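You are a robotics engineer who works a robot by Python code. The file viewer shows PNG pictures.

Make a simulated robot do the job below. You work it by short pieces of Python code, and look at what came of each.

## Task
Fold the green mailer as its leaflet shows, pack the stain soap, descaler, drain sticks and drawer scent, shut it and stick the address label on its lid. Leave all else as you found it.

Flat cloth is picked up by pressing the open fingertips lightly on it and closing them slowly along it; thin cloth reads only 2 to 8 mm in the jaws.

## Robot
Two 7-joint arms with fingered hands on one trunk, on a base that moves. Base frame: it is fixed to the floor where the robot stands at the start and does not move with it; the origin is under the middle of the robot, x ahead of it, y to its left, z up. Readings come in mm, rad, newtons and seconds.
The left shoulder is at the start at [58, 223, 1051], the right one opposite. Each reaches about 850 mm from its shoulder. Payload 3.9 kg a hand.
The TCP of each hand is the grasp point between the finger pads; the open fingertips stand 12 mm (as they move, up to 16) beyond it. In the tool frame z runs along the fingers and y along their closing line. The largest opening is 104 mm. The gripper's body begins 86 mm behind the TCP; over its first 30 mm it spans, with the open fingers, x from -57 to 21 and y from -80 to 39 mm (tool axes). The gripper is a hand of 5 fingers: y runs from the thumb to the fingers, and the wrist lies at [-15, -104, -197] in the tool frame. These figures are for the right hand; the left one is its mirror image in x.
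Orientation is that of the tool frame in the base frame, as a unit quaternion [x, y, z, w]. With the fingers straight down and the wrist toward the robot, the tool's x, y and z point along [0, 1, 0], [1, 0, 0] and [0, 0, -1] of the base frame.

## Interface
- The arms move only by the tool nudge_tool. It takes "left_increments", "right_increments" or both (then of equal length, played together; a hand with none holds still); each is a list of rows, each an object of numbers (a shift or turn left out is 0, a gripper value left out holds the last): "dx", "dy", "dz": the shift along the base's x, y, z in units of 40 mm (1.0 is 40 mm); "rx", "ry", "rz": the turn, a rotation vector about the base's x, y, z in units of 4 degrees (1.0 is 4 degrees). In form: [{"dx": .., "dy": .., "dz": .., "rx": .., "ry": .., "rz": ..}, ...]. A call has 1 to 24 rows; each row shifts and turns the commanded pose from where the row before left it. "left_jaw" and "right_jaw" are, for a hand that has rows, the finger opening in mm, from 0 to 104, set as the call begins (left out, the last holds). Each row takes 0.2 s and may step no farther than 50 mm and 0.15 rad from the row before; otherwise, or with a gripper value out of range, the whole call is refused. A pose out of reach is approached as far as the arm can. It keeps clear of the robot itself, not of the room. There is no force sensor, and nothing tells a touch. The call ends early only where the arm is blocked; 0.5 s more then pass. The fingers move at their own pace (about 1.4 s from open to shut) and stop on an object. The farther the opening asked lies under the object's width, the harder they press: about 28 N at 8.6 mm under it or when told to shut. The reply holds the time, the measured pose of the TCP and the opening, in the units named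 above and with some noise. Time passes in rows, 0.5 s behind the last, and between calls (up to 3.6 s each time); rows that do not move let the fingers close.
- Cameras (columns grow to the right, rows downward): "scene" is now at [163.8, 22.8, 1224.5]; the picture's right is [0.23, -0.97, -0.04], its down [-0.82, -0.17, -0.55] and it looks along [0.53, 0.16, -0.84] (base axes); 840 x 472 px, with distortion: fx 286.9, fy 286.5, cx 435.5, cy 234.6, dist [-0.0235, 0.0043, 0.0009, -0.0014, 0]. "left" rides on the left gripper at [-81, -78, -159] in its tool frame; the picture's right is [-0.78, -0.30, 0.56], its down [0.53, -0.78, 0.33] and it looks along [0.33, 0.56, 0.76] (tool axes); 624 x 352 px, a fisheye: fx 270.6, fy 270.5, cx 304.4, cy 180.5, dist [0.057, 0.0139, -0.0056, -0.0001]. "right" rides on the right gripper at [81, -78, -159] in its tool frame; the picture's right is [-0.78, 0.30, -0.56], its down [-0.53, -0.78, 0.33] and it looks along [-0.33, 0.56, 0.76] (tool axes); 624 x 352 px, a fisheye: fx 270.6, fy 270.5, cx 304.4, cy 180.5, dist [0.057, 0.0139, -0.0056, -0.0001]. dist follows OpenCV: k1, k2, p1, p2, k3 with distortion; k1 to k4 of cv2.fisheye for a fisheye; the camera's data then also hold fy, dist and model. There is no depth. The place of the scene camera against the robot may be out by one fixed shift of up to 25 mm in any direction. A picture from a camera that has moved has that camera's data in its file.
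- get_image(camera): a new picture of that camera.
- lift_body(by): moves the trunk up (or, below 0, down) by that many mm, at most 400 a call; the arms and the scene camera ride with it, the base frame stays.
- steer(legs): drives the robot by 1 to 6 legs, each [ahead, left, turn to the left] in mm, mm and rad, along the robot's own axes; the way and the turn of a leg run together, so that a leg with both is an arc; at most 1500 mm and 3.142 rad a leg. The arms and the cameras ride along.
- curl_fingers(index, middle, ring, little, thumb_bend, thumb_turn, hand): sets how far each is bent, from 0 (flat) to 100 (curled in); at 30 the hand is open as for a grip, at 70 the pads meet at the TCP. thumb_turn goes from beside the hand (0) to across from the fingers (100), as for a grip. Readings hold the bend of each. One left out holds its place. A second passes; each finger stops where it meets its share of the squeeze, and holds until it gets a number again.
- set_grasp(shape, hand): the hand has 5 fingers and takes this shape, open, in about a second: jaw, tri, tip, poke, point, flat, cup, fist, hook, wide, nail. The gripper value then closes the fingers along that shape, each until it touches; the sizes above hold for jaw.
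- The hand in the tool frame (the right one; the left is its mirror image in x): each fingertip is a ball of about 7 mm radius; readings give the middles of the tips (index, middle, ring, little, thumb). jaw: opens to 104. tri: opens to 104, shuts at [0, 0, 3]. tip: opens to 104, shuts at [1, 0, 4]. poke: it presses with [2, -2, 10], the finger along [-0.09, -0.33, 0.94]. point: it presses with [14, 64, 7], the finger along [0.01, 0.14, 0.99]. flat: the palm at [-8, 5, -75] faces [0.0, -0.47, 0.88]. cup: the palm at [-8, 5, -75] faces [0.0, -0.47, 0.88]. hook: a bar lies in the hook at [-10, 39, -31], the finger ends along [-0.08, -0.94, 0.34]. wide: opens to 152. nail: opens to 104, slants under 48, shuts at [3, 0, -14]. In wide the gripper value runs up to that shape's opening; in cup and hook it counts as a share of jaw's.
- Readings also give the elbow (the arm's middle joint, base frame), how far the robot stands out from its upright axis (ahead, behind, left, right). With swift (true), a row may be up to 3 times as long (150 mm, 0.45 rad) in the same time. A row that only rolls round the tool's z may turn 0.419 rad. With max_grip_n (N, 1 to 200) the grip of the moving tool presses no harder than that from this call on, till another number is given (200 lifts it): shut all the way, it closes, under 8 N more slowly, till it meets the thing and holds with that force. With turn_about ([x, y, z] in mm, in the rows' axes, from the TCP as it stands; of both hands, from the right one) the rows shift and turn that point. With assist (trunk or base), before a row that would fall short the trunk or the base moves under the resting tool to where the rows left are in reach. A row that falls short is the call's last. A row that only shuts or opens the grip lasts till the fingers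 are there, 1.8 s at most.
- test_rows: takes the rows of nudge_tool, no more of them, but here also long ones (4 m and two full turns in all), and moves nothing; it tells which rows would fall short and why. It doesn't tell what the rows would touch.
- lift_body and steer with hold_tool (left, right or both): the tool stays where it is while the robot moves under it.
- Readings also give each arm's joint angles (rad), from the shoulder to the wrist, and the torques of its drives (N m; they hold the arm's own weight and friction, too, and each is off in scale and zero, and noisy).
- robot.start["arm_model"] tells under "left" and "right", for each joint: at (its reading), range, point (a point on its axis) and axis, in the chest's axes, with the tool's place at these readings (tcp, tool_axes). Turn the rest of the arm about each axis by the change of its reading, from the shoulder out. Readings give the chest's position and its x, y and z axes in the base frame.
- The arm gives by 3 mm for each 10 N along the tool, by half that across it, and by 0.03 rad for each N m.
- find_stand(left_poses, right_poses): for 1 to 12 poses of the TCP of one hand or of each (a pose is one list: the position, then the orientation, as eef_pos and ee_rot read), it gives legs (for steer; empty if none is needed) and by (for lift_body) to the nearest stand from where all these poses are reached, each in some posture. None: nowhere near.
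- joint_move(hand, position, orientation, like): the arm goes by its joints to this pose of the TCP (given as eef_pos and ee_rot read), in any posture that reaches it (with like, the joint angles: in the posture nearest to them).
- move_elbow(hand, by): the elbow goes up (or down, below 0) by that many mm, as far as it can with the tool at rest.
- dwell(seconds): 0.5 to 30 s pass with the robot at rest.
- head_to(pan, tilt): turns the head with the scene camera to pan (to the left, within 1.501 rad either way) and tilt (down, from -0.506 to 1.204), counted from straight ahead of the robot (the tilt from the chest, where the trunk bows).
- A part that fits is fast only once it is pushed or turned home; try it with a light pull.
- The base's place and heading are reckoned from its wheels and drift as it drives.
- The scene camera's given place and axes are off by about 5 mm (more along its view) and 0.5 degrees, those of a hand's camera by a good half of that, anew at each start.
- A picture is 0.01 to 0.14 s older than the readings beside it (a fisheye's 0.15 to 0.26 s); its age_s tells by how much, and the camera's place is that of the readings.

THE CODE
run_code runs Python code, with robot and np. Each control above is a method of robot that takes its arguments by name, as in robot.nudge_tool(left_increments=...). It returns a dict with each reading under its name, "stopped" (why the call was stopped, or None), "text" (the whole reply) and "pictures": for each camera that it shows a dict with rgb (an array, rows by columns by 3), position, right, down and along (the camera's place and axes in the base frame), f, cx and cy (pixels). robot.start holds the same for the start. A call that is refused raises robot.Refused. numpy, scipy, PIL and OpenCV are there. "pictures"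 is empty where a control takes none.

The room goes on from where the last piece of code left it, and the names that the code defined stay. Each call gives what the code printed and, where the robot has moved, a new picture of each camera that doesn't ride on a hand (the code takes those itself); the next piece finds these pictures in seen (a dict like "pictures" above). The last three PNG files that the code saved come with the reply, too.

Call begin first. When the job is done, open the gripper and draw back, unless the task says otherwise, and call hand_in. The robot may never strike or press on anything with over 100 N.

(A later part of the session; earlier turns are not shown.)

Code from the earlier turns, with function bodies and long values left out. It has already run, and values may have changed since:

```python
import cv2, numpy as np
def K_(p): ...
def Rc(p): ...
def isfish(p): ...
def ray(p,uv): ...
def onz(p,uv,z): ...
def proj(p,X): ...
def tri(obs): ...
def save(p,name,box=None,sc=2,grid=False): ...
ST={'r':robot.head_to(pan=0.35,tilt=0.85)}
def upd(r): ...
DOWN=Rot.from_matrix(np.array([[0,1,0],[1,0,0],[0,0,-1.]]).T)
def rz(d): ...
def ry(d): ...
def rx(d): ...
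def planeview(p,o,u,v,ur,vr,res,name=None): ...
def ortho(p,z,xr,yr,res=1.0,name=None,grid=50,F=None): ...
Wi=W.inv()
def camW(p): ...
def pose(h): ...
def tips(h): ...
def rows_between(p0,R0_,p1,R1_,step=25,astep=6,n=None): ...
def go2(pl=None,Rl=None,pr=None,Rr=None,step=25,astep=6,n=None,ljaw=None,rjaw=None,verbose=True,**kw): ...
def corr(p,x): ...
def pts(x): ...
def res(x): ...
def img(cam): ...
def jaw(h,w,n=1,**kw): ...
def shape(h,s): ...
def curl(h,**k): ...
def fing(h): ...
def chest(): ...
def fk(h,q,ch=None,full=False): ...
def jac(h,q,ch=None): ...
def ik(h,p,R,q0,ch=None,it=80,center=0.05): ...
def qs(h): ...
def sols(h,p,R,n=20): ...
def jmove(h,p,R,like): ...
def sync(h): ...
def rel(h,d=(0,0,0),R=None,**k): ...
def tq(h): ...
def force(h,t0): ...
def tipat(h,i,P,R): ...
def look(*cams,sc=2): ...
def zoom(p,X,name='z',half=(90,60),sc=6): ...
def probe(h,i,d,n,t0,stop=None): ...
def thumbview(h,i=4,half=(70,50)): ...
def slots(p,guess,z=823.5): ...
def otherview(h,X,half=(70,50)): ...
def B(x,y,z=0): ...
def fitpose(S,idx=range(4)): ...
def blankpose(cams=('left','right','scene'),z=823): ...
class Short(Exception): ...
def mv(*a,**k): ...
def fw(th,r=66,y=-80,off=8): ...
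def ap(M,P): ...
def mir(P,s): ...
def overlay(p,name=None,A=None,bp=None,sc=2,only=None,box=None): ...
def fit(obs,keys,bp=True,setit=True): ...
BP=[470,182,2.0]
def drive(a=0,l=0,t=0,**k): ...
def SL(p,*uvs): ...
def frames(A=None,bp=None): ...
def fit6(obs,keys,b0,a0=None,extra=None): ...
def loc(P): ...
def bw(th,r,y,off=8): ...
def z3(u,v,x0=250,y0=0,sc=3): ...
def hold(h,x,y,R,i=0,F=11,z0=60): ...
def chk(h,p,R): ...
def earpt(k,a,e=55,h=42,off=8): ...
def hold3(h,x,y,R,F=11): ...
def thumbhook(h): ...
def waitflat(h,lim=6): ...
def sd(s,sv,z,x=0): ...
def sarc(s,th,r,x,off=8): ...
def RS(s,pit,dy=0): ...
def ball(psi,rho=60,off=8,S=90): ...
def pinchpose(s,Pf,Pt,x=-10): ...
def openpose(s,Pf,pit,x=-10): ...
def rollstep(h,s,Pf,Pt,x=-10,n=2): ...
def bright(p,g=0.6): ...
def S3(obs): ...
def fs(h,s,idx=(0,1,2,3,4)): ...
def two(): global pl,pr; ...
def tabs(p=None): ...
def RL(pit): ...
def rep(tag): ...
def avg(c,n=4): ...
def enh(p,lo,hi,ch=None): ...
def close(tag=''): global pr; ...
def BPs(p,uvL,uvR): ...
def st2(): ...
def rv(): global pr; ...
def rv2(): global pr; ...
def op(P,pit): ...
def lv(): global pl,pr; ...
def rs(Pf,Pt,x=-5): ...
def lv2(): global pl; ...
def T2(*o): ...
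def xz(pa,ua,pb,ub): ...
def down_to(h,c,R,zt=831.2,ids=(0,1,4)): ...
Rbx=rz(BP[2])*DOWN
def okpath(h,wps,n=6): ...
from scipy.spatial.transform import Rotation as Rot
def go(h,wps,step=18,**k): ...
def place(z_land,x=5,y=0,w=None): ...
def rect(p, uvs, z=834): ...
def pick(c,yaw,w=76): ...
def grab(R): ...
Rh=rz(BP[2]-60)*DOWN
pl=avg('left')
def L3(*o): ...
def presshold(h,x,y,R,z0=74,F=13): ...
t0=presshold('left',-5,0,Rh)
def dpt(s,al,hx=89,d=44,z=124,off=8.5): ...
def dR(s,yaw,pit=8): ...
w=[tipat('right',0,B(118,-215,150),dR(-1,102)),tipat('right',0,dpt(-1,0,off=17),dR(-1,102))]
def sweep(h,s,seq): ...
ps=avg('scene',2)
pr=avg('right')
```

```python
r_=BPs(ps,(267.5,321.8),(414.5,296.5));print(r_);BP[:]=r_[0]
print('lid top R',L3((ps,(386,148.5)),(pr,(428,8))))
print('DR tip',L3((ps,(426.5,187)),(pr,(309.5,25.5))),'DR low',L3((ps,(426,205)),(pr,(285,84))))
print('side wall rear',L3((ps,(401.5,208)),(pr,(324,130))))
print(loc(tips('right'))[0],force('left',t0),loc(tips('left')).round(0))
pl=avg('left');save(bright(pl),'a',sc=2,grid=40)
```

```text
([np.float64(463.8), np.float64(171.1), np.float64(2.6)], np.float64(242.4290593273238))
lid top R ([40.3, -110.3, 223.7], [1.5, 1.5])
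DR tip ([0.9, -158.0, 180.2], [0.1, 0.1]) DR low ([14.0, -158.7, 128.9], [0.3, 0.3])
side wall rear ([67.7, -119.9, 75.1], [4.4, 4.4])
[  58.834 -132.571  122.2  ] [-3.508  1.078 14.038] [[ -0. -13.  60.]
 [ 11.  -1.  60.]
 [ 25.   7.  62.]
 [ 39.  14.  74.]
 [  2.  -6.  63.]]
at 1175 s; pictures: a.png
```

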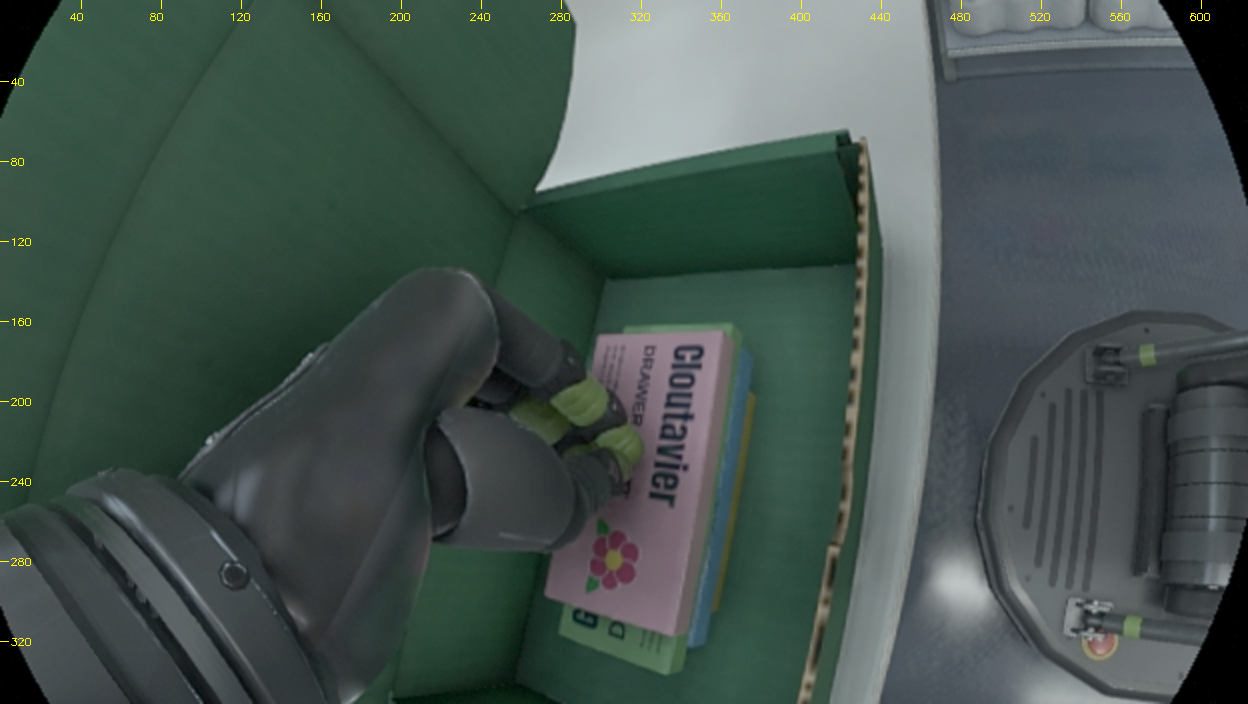

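```python
def sweep(h,s,seq,step=6):
    w=[tipat(h,0,dpt(s,al,hx,d,z),dR(s,yaw)) for al,hx,d,z,yaw in seq];go(h,w,step=step);upd(robot.dwell(seconds=0.5));print(loc(tips(h))[0].round(0),loc(dpt(s,*seq[-1][:4])).round(0),ST['r'][h+'_fingertips'][0])
sweep('right',-1,[(41,68,32,123,98),(42,69,48,124,97),(58,69,48,124,95),(74,70,48,124,92),(90,74,48,124,88),(108,80,48,124,84)])
ps=avg('scene',2);pr=avg('right');pl=avg('left');save(bright(ps),'a',box=(180,50,500,340),sc=3,grid=True);save(bright(pr),'b',box=(200,0,500,220),sc=4,grid=True);save(bright(pl),'c',box=(0,0,450,250),sc=3,grid=True)
```

```text
[  36. -104.  121.] [  32. -104.  124.] [7.2, 96.6, -25.2]
at 1180 s; pictures: scene, a.png, b.png, c.png
```

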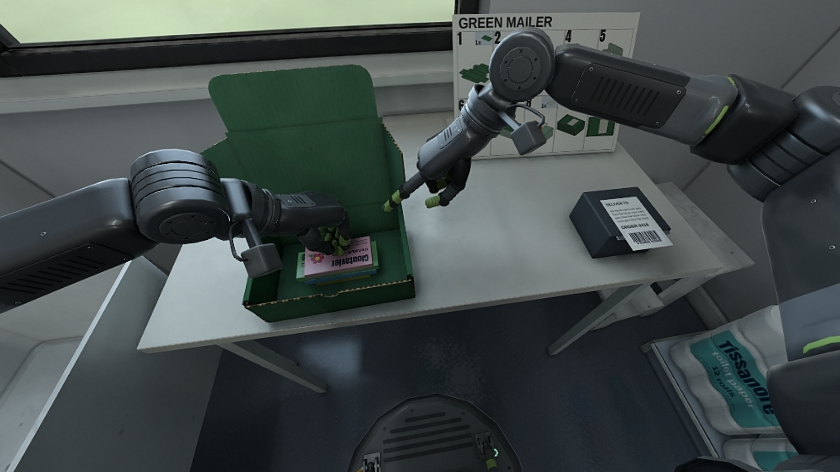

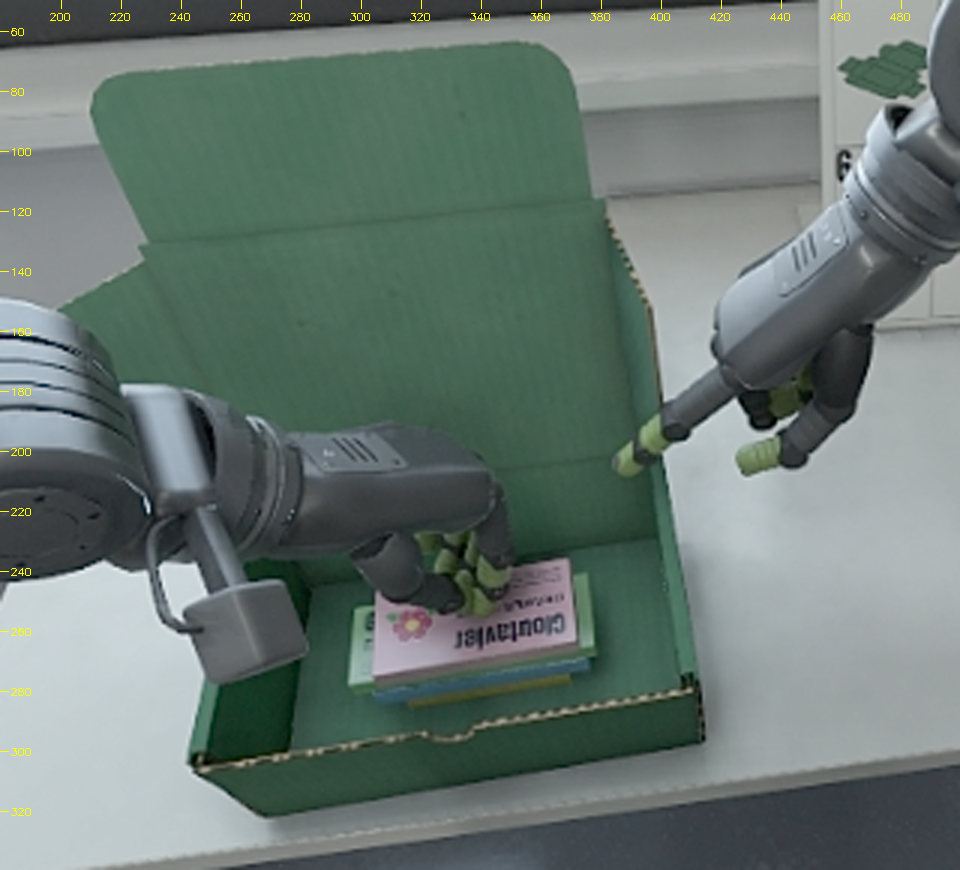

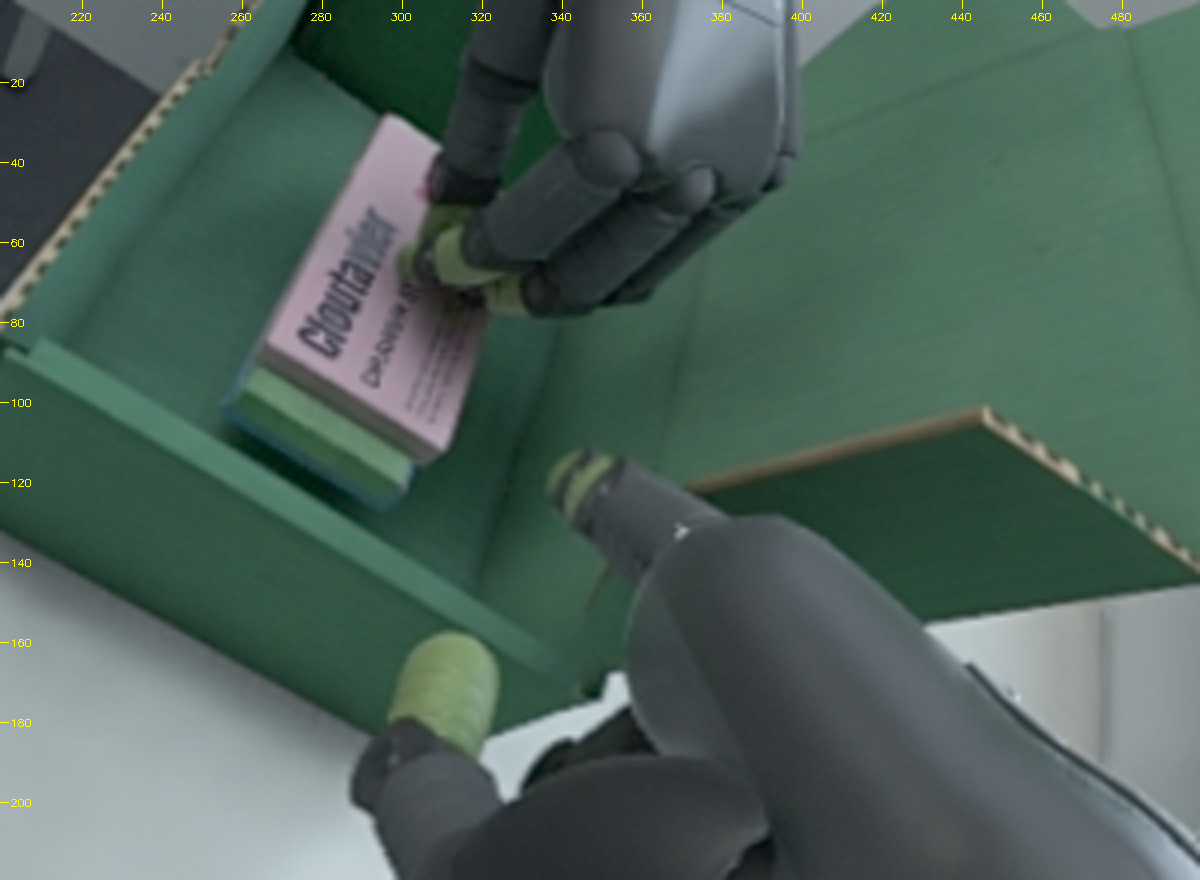

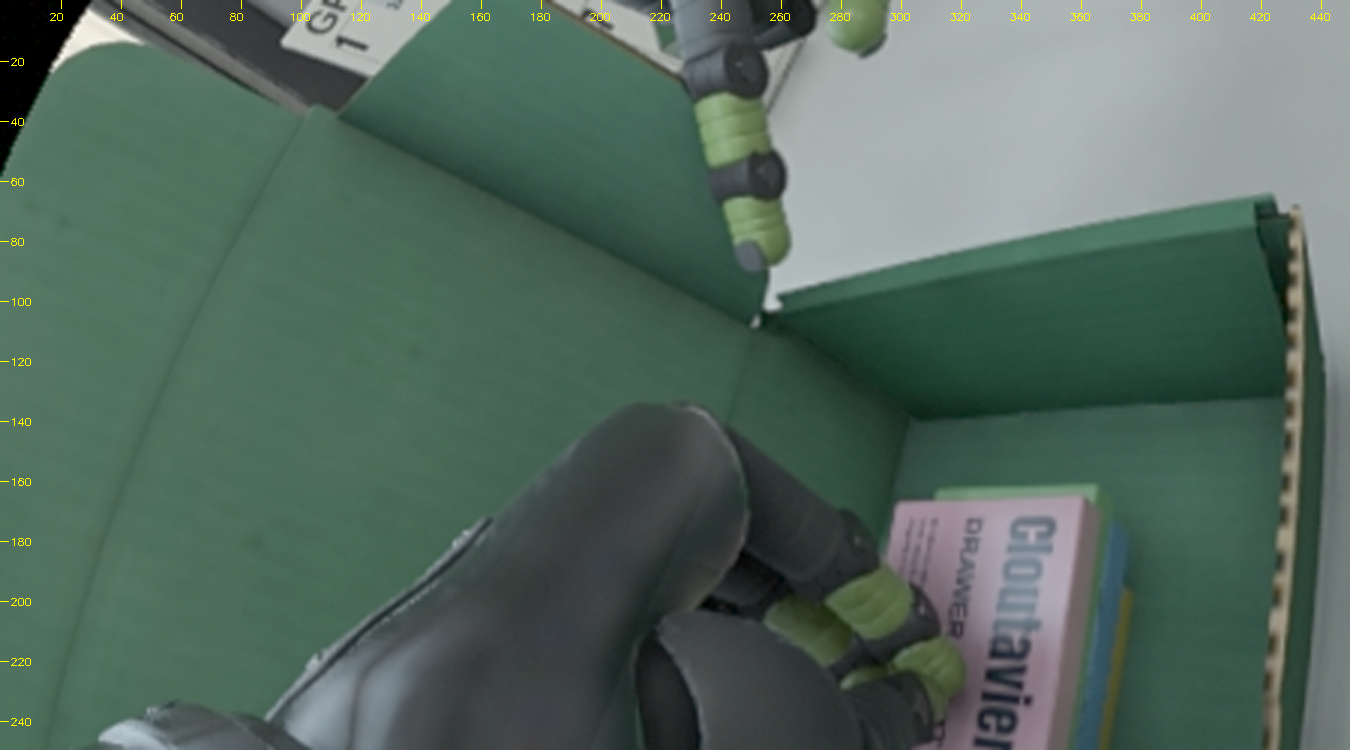

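```python
go('right',[tipat('right',0,B(22,-125,128),dR(-1,86)),tipat('right',0,B(20,-200,165),dR(-1,88))],step=8)
go('right',[tipat('right',0,B(60,-235,200),dR(-1,90))],step=14)
shape('right','tri');upd(robot.dwell(seconds=1))
def cpose(s,al,C,d=45,z=168,e=15,back=0,w=None,dl=None):
    a=np.radians(al);u=np.array([-np.sin(a),s*np.cos(a)]);n=np.array([np.cos(a),s*np.sin(a)])
    C=np.array(C,float);Pt=C+d*u+8.2*n;Pf=C+np.array([8.2,-s*(dl or d)]);y=Pf-Pt;L=np.linalg.norm(y);y/=L
    zz=np.array([y[1],-y[0]])*s
    Y=np.array([y[0],y[1],0]);Z=np.array([zz[0]*np.cos(np.radians(e)),zz[1]*np.cos(np.radians(e)),-np.sin(np.radians(e))])
    R=rz(BP[2])*Rot.from_matrix(np.array([np.cross(Y,Z),Y,Z]).T);m=(Pf+Pt)/2
    return (B(m[0],m[1],z)-R.apply([0,0,3+back]),R),L-14
for al in (55,90,140):
    P,w=cpose(-1,al,(92,-111),e=25);print(al,round(w),loc(P[0]).round(0),P[1].apply([0,0,1]).round(2));chk('right',*P)
chk('right',*cpose(-1,55,(92,-111),e=25,back=50)[0])
ps=avg('scene',2);pr=avg('right');pl=avg('left');save(bright(ps),'a',box=(180,50,500,340),sc=3,grid=True);save(bright(pr),'b',box=(200,0,500,220),sc=4,grid=True);save(bright(pl),'c',box=(0,0,450,250),sc=3,grid=True)
```

```text
55 73 [  82. -106.  169.] [-0.82  0.38 -0.42]
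ik [ 1.28  0.21 -0.79  0.9   2.06 -1.64 -0.04] e 0.0 m 0.37 elbow [ 401. -220. 1002.] wrist [ 675. -104. 1061.]
90 61 [ 76. -95. 169.] [-0.67  0.61 -0.42]
ik [ 1.09  0.35 -0.7   1.34  1.9  -1.32  0.28] e 0.0 m 0.69 elbow [ 367. -268.  954.] wrist [ 610. -122. 1061.]
140 32 [ 79. -76. 169.] [-0.35  0.84 -0.42]
ik [ 1.17  0.63 -1.06  1.76  1.66 -0.66  0.84] e 0.0 m 0.75 elbow [ 343. -348.  991.] wrist [ 521. -113. 1061.]
ik [ 1.45  0.08 -0.74  0.47  2.   -1.81 -0.22] e 0.0 m 0.2 elbow [ 420. -181. 1057.] wrist [ 716. -123. 1082.]
at 1187 s; pictures: scene, a.png, b.png, c.png
```

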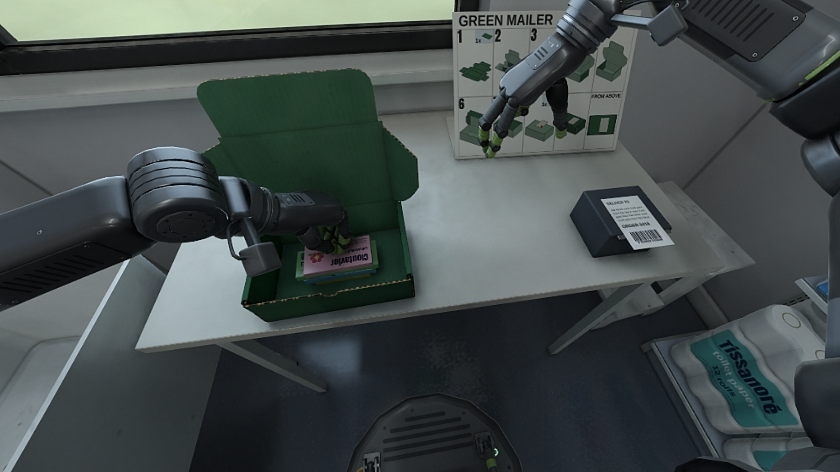

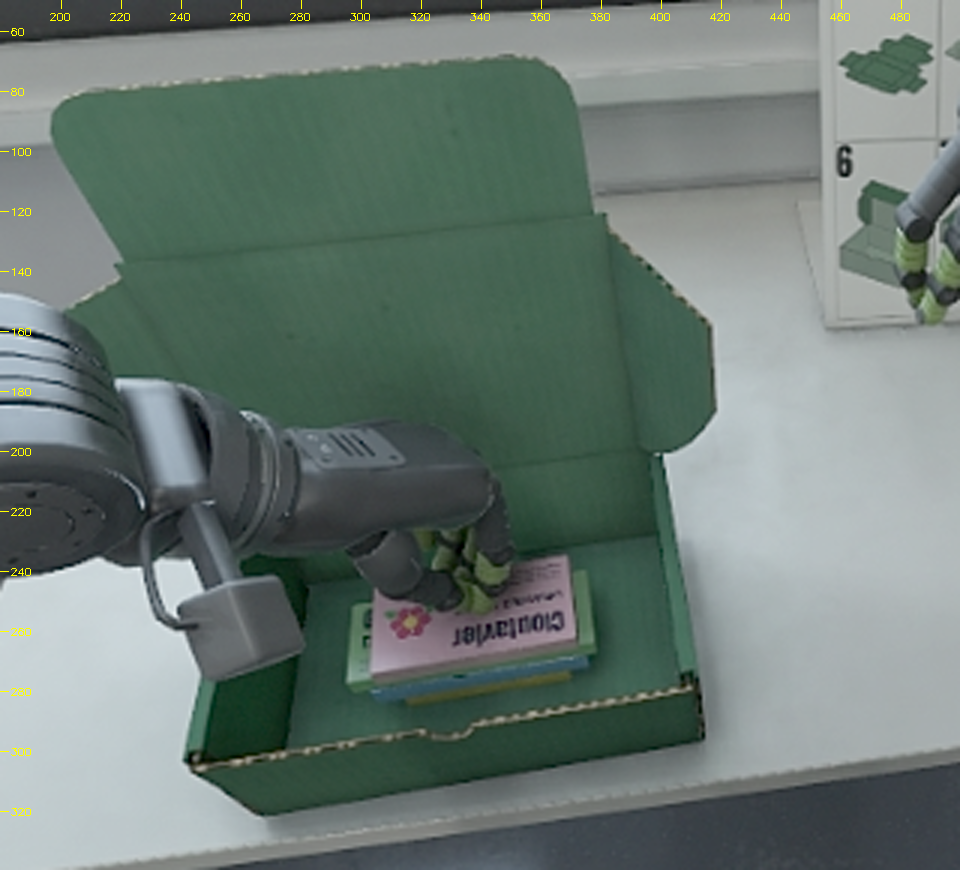

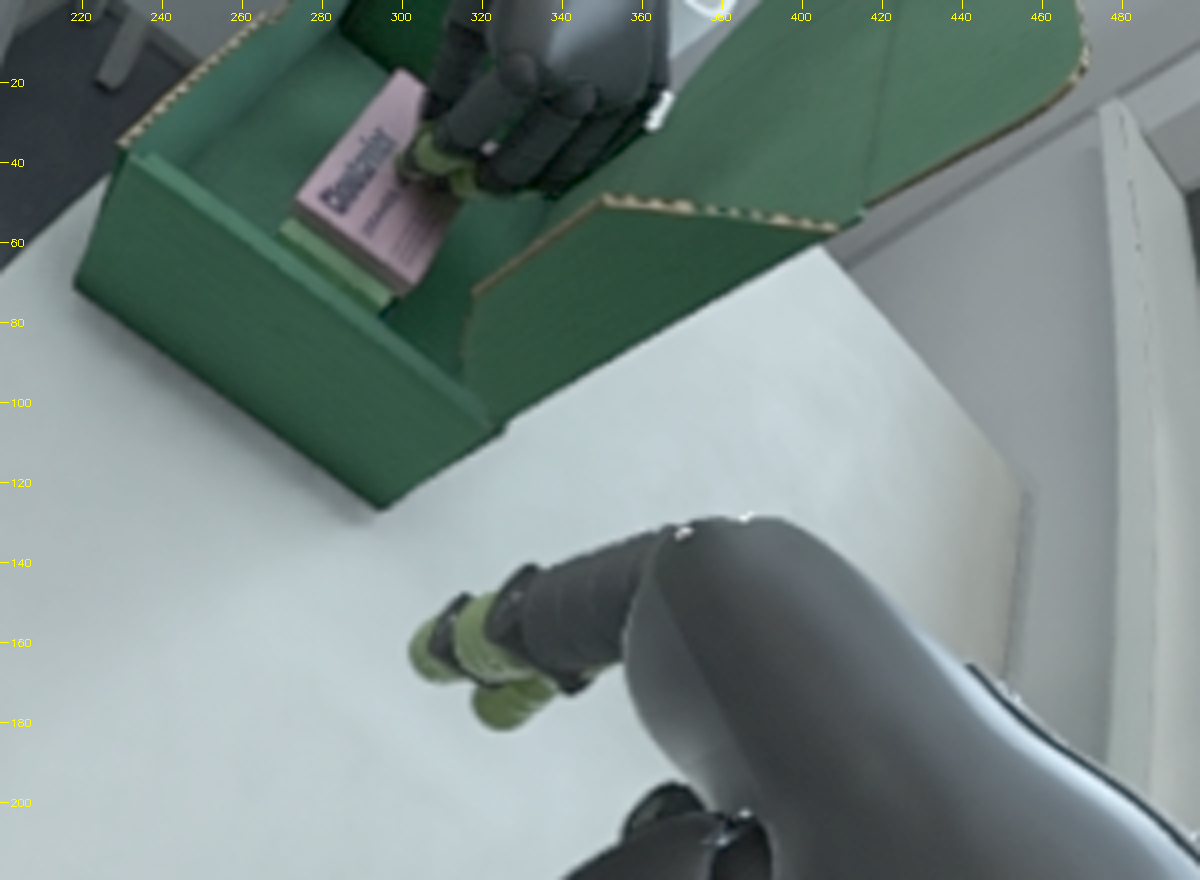

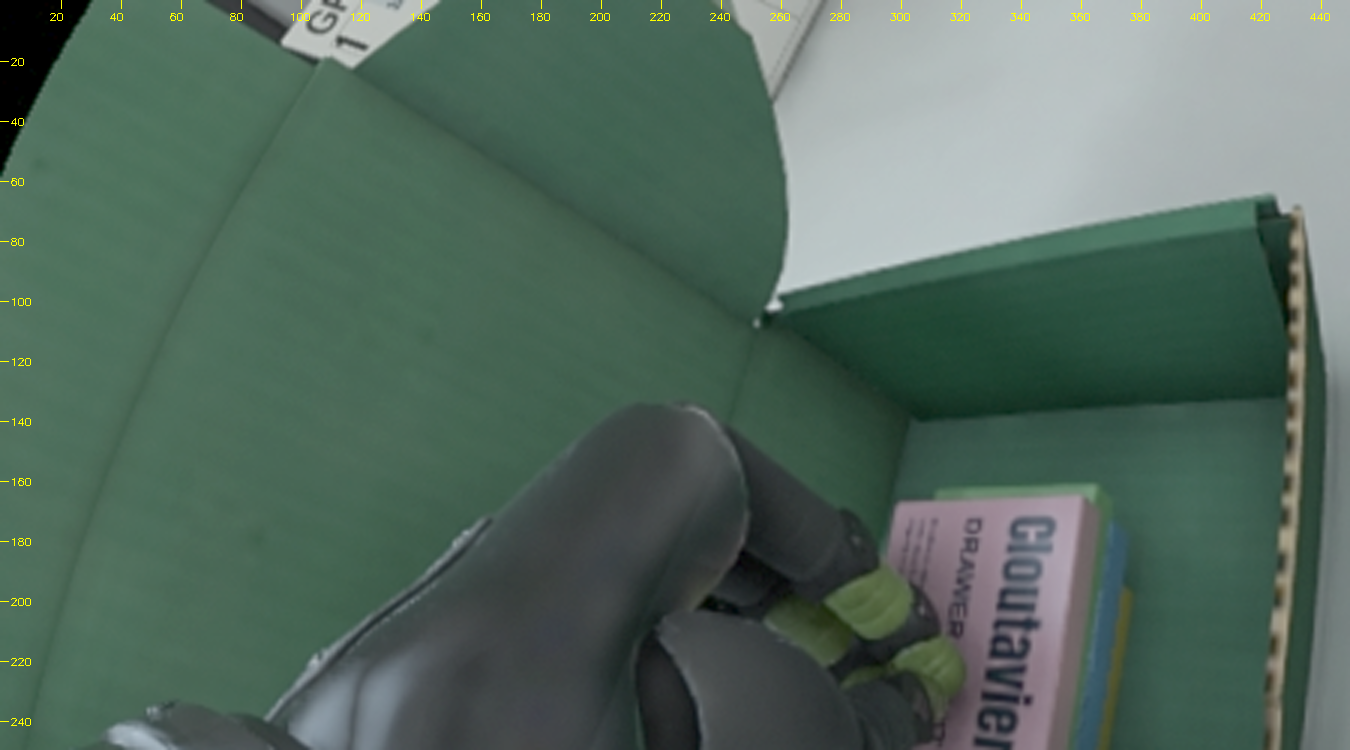

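```python
import inspect
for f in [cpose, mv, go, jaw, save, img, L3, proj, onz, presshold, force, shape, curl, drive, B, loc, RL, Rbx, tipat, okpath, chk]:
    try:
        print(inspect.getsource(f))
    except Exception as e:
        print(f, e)
print(BP)
print(pose('left'), pose('right'))
```

```text
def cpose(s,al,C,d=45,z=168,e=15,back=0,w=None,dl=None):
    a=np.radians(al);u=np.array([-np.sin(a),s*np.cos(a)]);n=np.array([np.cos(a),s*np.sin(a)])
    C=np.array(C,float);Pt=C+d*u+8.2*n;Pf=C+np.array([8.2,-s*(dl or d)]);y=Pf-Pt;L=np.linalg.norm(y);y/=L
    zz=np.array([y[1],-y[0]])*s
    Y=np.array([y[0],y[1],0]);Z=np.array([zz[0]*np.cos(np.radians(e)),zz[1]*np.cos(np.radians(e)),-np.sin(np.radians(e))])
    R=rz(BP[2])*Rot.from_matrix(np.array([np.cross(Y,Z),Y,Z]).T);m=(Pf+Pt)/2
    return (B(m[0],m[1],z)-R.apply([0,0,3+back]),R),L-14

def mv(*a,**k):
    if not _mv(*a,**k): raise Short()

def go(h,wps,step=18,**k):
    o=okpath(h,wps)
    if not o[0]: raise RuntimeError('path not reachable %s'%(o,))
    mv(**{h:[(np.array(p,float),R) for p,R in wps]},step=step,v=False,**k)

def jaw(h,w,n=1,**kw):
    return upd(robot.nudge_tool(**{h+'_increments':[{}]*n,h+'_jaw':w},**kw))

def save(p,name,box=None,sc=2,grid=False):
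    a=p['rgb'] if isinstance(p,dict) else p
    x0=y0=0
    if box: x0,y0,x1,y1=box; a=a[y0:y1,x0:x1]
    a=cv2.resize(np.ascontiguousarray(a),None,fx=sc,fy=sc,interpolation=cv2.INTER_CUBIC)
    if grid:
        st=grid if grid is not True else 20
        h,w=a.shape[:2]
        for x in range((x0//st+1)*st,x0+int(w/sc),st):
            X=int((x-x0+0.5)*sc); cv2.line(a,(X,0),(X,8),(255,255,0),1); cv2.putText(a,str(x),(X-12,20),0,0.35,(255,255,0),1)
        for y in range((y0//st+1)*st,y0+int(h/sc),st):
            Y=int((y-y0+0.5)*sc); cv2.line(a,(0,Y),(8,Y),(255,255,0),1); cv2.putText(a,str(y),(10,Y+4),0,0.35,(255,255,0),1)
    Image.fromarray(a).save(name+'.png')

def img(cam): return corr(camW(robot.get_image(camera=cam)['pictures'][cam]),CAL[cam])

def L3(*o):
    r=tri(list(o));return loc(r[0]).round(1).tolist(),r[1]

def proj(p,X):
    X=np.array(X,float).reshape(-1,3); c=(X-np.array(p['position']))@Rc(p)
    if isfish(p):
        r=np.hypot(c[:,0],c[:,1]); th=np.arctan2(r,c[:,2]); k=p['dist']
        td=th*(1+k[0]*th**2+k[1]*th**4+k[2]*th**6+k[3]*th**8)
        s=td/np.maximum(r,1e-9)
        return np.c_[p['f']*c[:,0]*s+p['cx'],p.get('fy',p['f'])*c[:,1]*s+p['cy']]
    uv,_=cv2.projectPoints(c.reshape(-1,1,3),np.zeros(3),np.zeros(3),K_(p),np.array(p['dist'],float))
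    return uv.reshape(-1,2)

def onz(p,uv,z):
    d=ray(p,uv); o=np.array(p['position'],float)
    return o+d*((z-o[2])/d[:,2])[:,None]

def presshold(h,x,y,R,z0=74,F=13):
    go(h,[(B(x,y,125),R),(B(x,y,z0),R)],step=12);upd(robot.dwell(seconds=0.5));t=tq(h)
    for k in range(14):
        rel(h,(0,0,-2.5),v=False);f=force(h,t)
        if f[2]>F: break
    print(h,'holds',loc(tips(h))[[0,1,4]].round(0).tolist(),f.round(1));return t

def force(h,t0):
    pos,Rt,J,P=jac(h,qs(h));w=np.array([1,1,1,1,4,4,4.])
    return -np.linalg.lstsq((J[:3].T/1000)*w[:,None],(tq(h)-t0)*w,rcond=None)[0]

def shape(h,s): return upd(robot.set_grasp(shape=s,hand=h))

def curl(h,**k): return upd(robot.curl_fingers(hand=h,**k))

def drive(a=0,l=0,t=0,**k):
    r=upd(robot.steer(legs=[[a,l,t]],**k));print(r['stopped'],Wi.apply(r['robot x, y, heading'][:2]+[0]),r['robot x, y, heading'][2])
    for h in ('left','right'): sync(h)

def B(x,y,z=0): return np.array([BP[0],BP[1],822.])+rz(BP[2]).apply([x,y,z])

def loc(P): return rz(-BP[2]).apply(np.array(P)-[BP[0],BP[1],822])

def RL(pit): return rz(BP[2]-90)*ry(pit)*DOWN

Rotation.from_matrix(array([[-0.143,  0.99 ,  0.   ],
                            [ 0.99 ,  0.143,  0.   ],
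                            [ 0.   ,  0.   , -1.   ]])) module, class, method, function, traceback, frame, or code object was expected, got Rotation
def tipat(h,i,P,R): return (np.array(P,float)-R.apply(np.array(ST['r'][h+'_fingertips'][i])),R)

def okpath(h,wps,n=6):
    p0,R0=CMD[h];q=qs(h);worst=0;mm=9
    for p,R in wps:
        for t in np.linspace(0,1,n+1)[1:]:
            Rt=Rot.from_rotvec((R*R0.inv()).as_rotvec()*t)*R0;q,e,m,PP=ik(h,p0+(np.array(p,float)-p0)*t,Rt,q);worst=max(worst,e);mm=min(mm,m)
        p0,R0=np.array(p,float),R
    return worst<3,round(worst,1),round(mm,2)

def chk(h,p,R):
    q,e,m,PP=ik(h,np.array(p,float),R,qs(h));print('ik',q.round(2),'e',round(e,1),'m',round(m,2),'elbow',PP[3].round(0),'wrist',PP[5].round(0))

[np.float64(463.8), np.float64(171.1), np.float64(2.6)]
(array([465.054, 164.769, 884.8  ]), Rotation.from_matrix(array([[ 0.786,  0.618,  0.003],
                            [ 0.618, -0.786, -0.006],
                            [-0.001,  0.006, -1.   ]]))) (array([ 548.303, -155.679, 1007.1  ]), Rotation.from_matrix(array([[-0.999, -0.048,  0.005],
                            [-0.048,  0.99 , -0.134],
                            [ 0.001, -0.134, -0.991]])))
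at 1187 s; pictures: none, as the robot has not moved
```

```python
ps=img('scene');pl=img('left');pr=img('right')
save(ps,'s',sc=2);save(pl,'l',sc=2);save(pr,'r',sc=2)
print(force('left',t0))
print(ST['r'].keys())
```

```text
[-0.753 -0.089 12.458]
dict_keys(['stopped', 'text', 'time', 'left_eef_pos', 'left_ee_rot', 'left_grip_width', 'left_shape', 'left_bend', 'left_fingertips', 'left_joint angles', 'left_joint torques', 'left_elbow', 'right_eef_pos', 'right_ee_rot', 'right_grip_width', 'right_shape', 'right_bend', 'right_fingertips', 'right_joint angles', 'right_joint torques', 'right_elbow', 'trunk travel left (down, up)', 'robot x, y, heading', 'stands out', 'chest position', 'chest axes', 'head pan, tilt', 'pictures'])
at 1187 s; pictures: s.png, l.png, r.png
```

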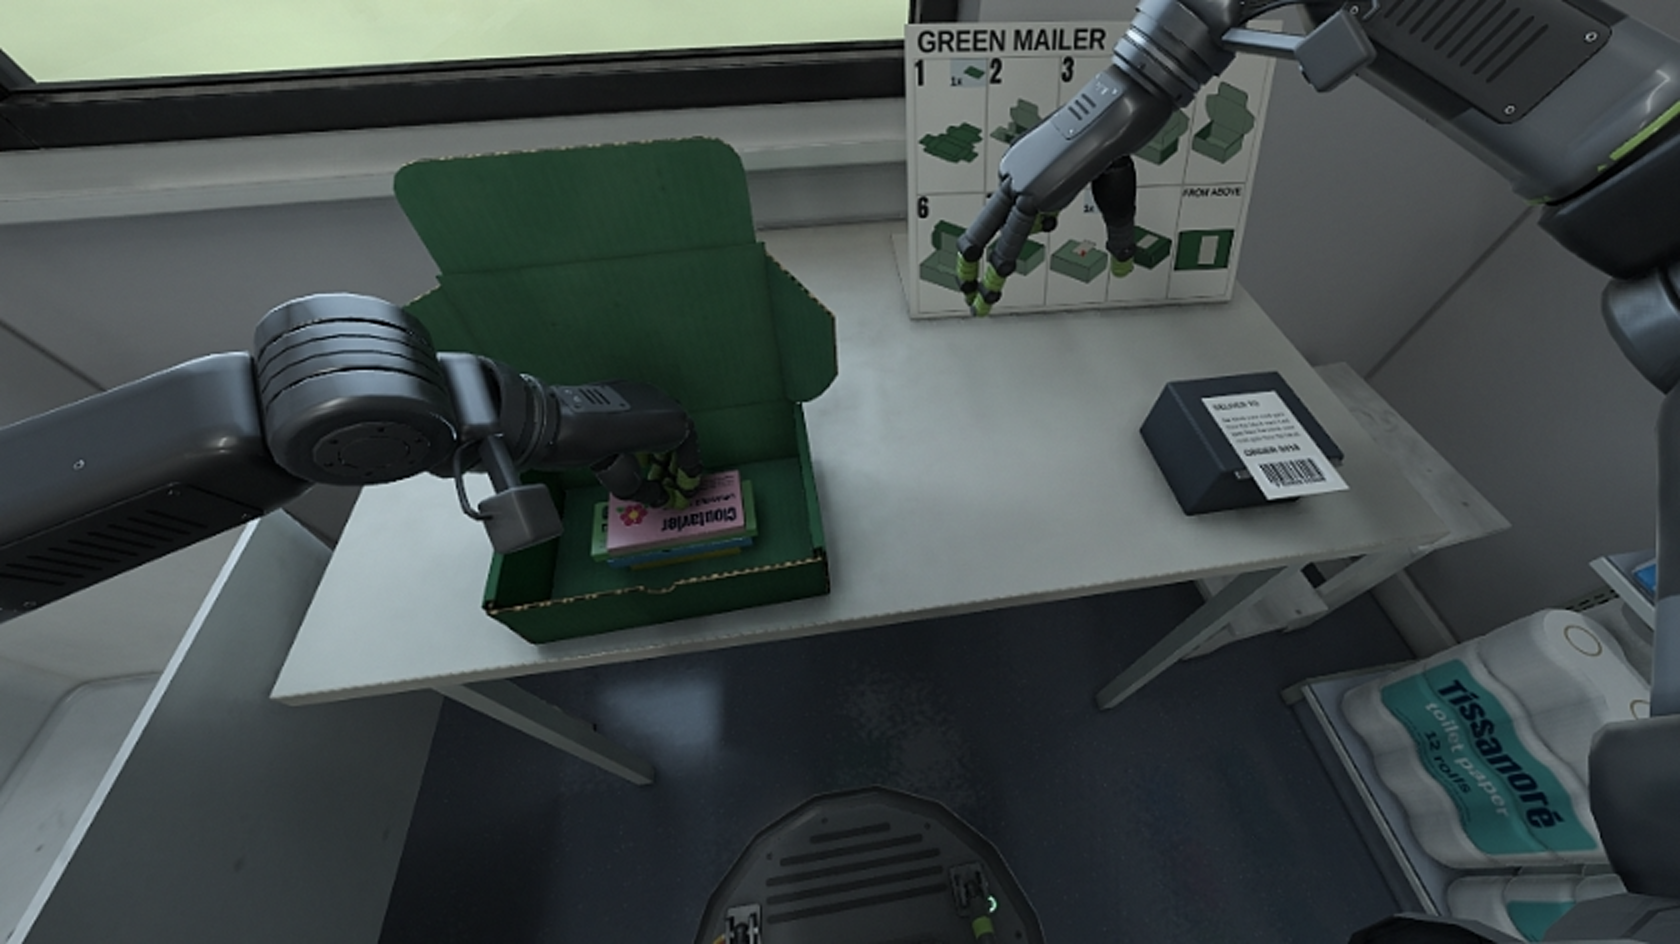

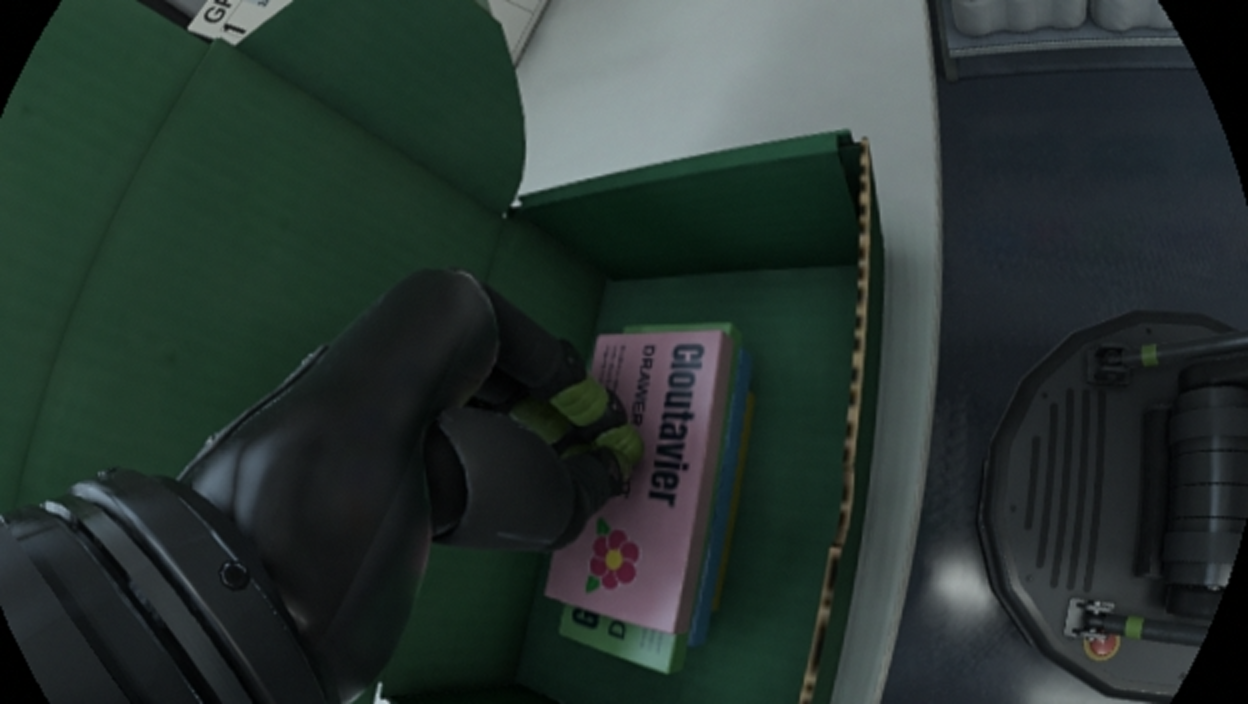

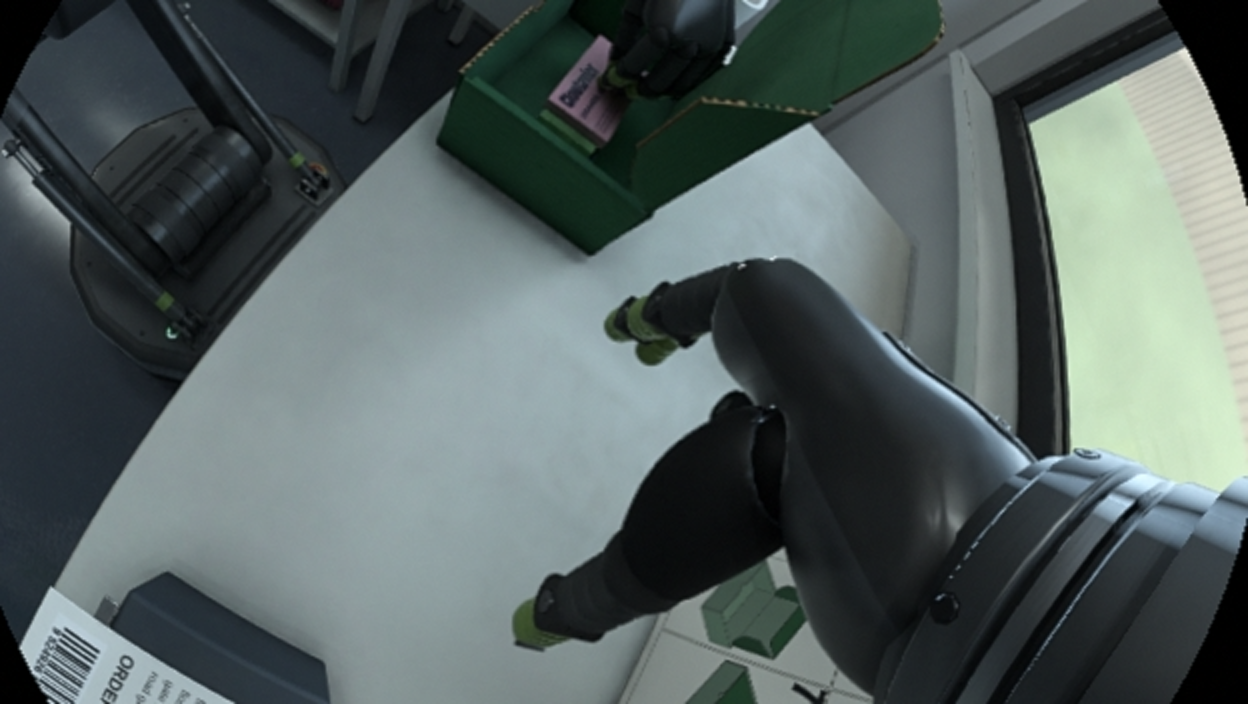

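```python
print('lid corner',L3((ps,(382,121.5)),(pr,(410,56.5)),(pl,(110,20))))
print('DR top',L3((ps,(417.5,158.5)),(pr,(351.5,49.5))))
print('DR bot',L3((ps,(418.5,186)),(pr,(320,71.5))))
print('hinge R',L3((ps,(399,201)),(pl,(252,107))))
print(BPs(ps,(267,322),(415,297)))
for al in (45,55,90,140):
    (p,R),w=cpose(-1,al,(90,-111),e=25);print(al,loc(p).round(0),round(w),R.as_matrix().round(2).tolist());chk('right',p,R)
```

```text
lid corner ([98.7, -111.0, 221.8], [0.6, 2.3, 1.7])
DR top ([40.3, -152.1, 197.6], [1.3, 1.3])
DR bot ([35.5, -151.2, 147.7], [0.6, 0.6])
hinge R ([88.8, -118.5, 68.2], [4.0, 4.0])
([np.float64(461.4), np.float64(169.9), np.float64(2.4)], np.float64(242.48284691566408))
45 [  84. -108.  169.] 75 [[-0.4, 0.34, -0.85], [0.14, 0.94, 0.31], [0.91, 0.0, -0.42]]
ik [ 1.34  0.15 -0.83  0.75  2.09 -1.74 -0.14] e 0.0 m 0.27 elbow [ 410. -201. 1020.] wrist [ 691.  -95. 1061.]
55 [  80. -106.  169.] 73 [[-0.38, 0.42, -0.82], [0.18, 0.91, 0.38], [0.91, 0.0, -0.42]]
ik [ 1.27  0.21 -0.79  0.92  2.06 -1.64 -0.04] e 0.0 m 0.37 elbow [ 400. -222. 1001.] wrist [ 673. -104. 1061.]
90 [ 74. -95. 169.] 61 [[-0.31, 0.67, -0.67], [0.28, 0.74, 0.61], [0.91, 0.0, -0.42]]
ik [ 1.09  0.36 -0.7   1.36  1.9  -1.32  0.28] e 0.0 m 0.69 elbow [ 366. -269.  954.] wrist [ 608. -122. 1061.]
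140 [ 77. -76. 169.] 32 [[-0.16, 0.92, -0.35], [0.39, 0.38, 0.84], [0.91, 0.0, -0.42]]
ik [ 1.18  0.64 -1.07  1.77  1.66 -0.66  0.85] e 0.0 m 0.74 elbow [ 343. -349.  992.] wrist [ 519. -113. 1061.]
at 1187 s; pictures: none, as the robot has not moved
```

```python
(p55,R55),w55=cpose(-1,55,(95,-111),e=25)
(pb,_),_=cpose(-1,55,(95,-111),e=25,back=20)
off=rz(BP[2]).apply([0,-110,0])
print(okpath('right',[(pb+off,R55),(pb,R55),(p55,R55)]))
chk('right',pb+off,R55);chk('right',pb,R55)
print(ST['r']['right_elbow'],Wi.apply(ST['r']['right_elbow']),qs('right'))
```

```text
(np.True_, np.float64(0.0), np.float64(0.14))
ik [ 1.37  0.34 -0.82  0.69  2.14 -1.86 -0.21] e 0.0 m 0.14 elbow [ 401. -262. 1034.] wrist [ 699. -221. 1069.]
ik [ 1.35  0.16 -0.78  0.74  2.05 -1.71 -0.11] e 0.0 m 0.3 elbow [ 410. -206. 1023.] wrist [ 694. -111. 1069.]
[449.4, -261.3, 1140.4] [ 329.431 -402.136 1140.4  ] [ 1.772  0.845 -1.398  1.51   2.033 -1.513 -0.894]
at 1187 s; pictures: none, as the robot has not moved
```

```python
go('right',[(pb+off,R55)],step=20)
def elb(h): return Wi.apply(ST['r'][h+'_elbow']).round(0)
print(elb('right'),qs('right'),loc(tips('right')).round(0))
ps=img('scene');pr=img('right')
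save(ps,'s',sc=2);save(pr,'r',sc=2)
```

```text
[ 398. -282. 1070.] [ 1.518  0.429 -1.349  0.731  2.588 -1.712 -0.321] [[ 122. -165.  181.]
 [ 128. -168.  164.]
 [ 151. -255.  173.]
 [ 160. -262.  167.]
 [  71. -273.  174.]]
at 1191 s; pictures: scene, s.png, r.png
```

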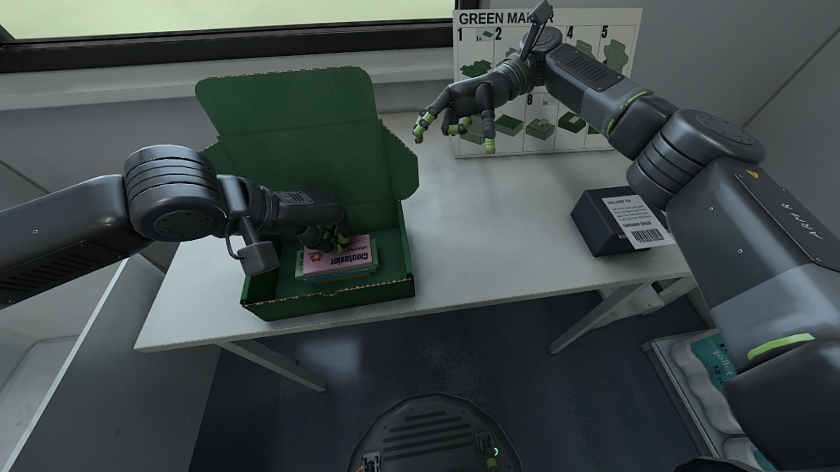

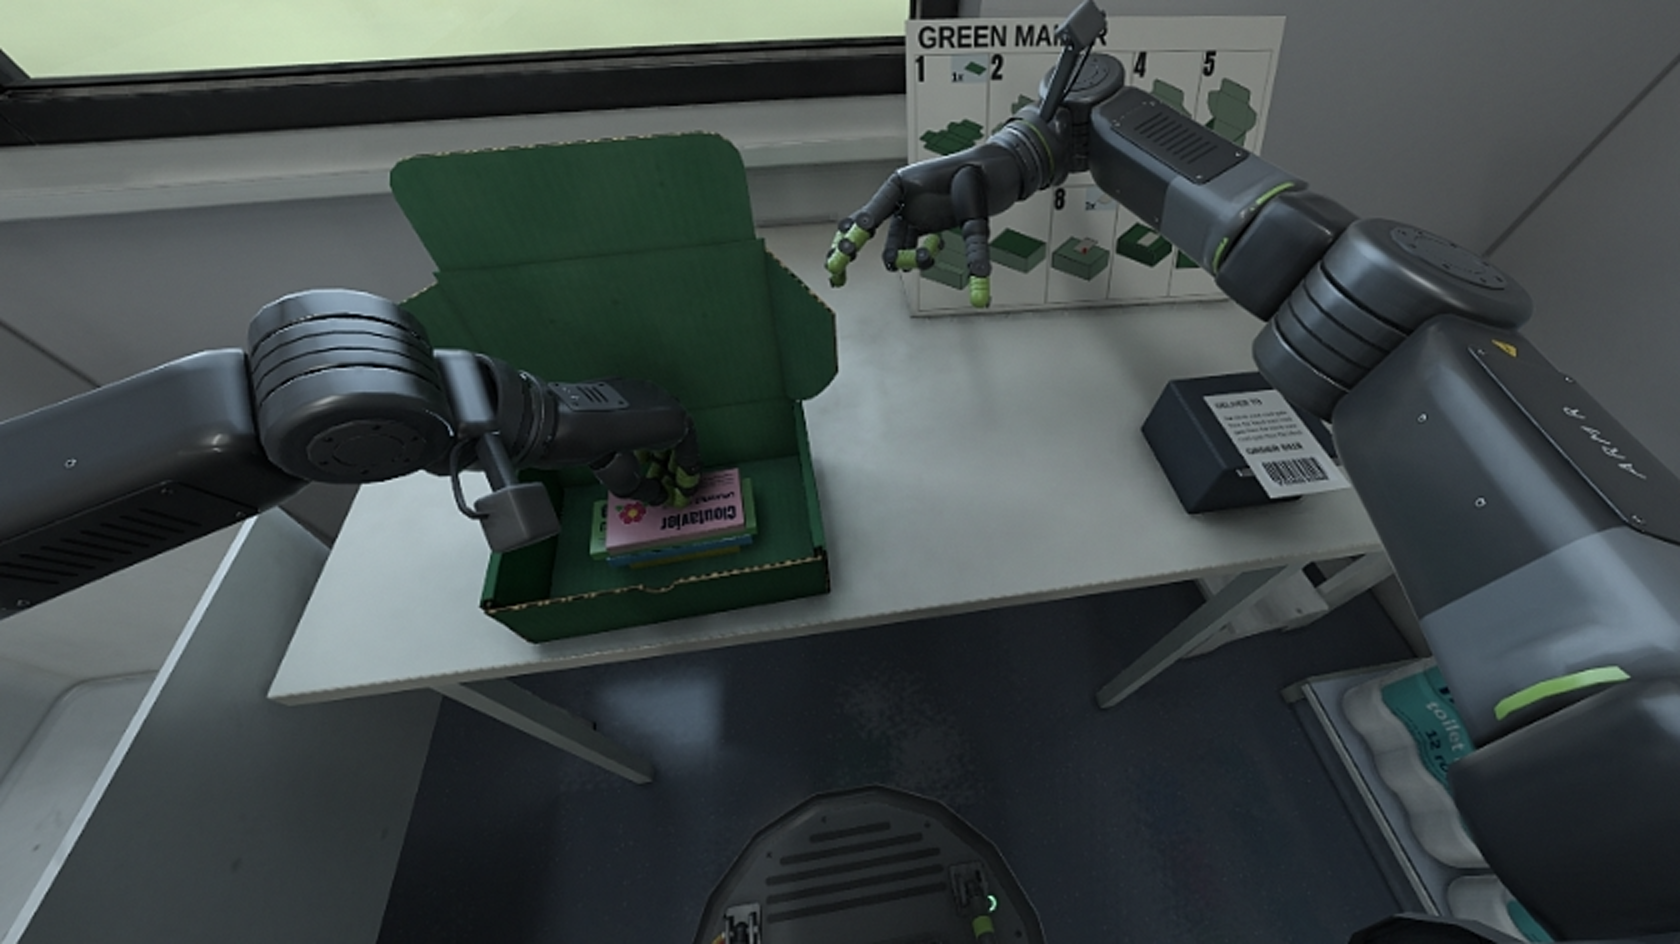

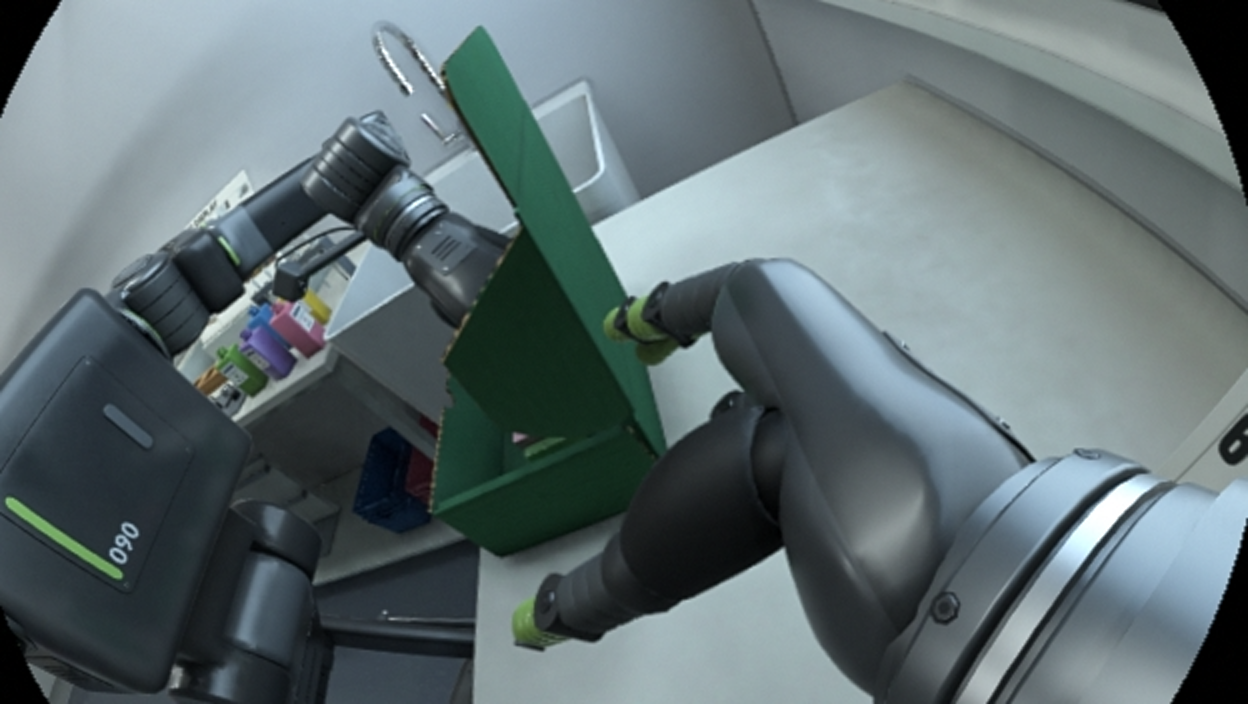

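```python
go('right',[(pb,R55),(p55,R55)],step=14)
print(loc(tips('right')).round(0)[[0,1,4]])
jaw('right',w55,n=2)
print(elb('right'),loc(tips('right')).round(0)[[0,1,4]],ST['r']['right_grip_width'],force('left',t0).round(1))
ps=img('scene');pr=img('right');pl=img('left')
save(ps,'s',box=(180,40,560,340),sc=3);save(pr,'r',sc=2)
```

```text
[[ 105.  -46.  173.]
 [ 112.  -49.  157.]
 [  54. -155.  167.]]
[ 409. -242. 1043.] [[  95.  -64.  172.]
 [ 101.  -70.  157.]
 [  64. -129.  164.]] 65.9 [-0.8 -0.4 13.3]
at 1195 s; pictures: scene, s.png, r.png
```

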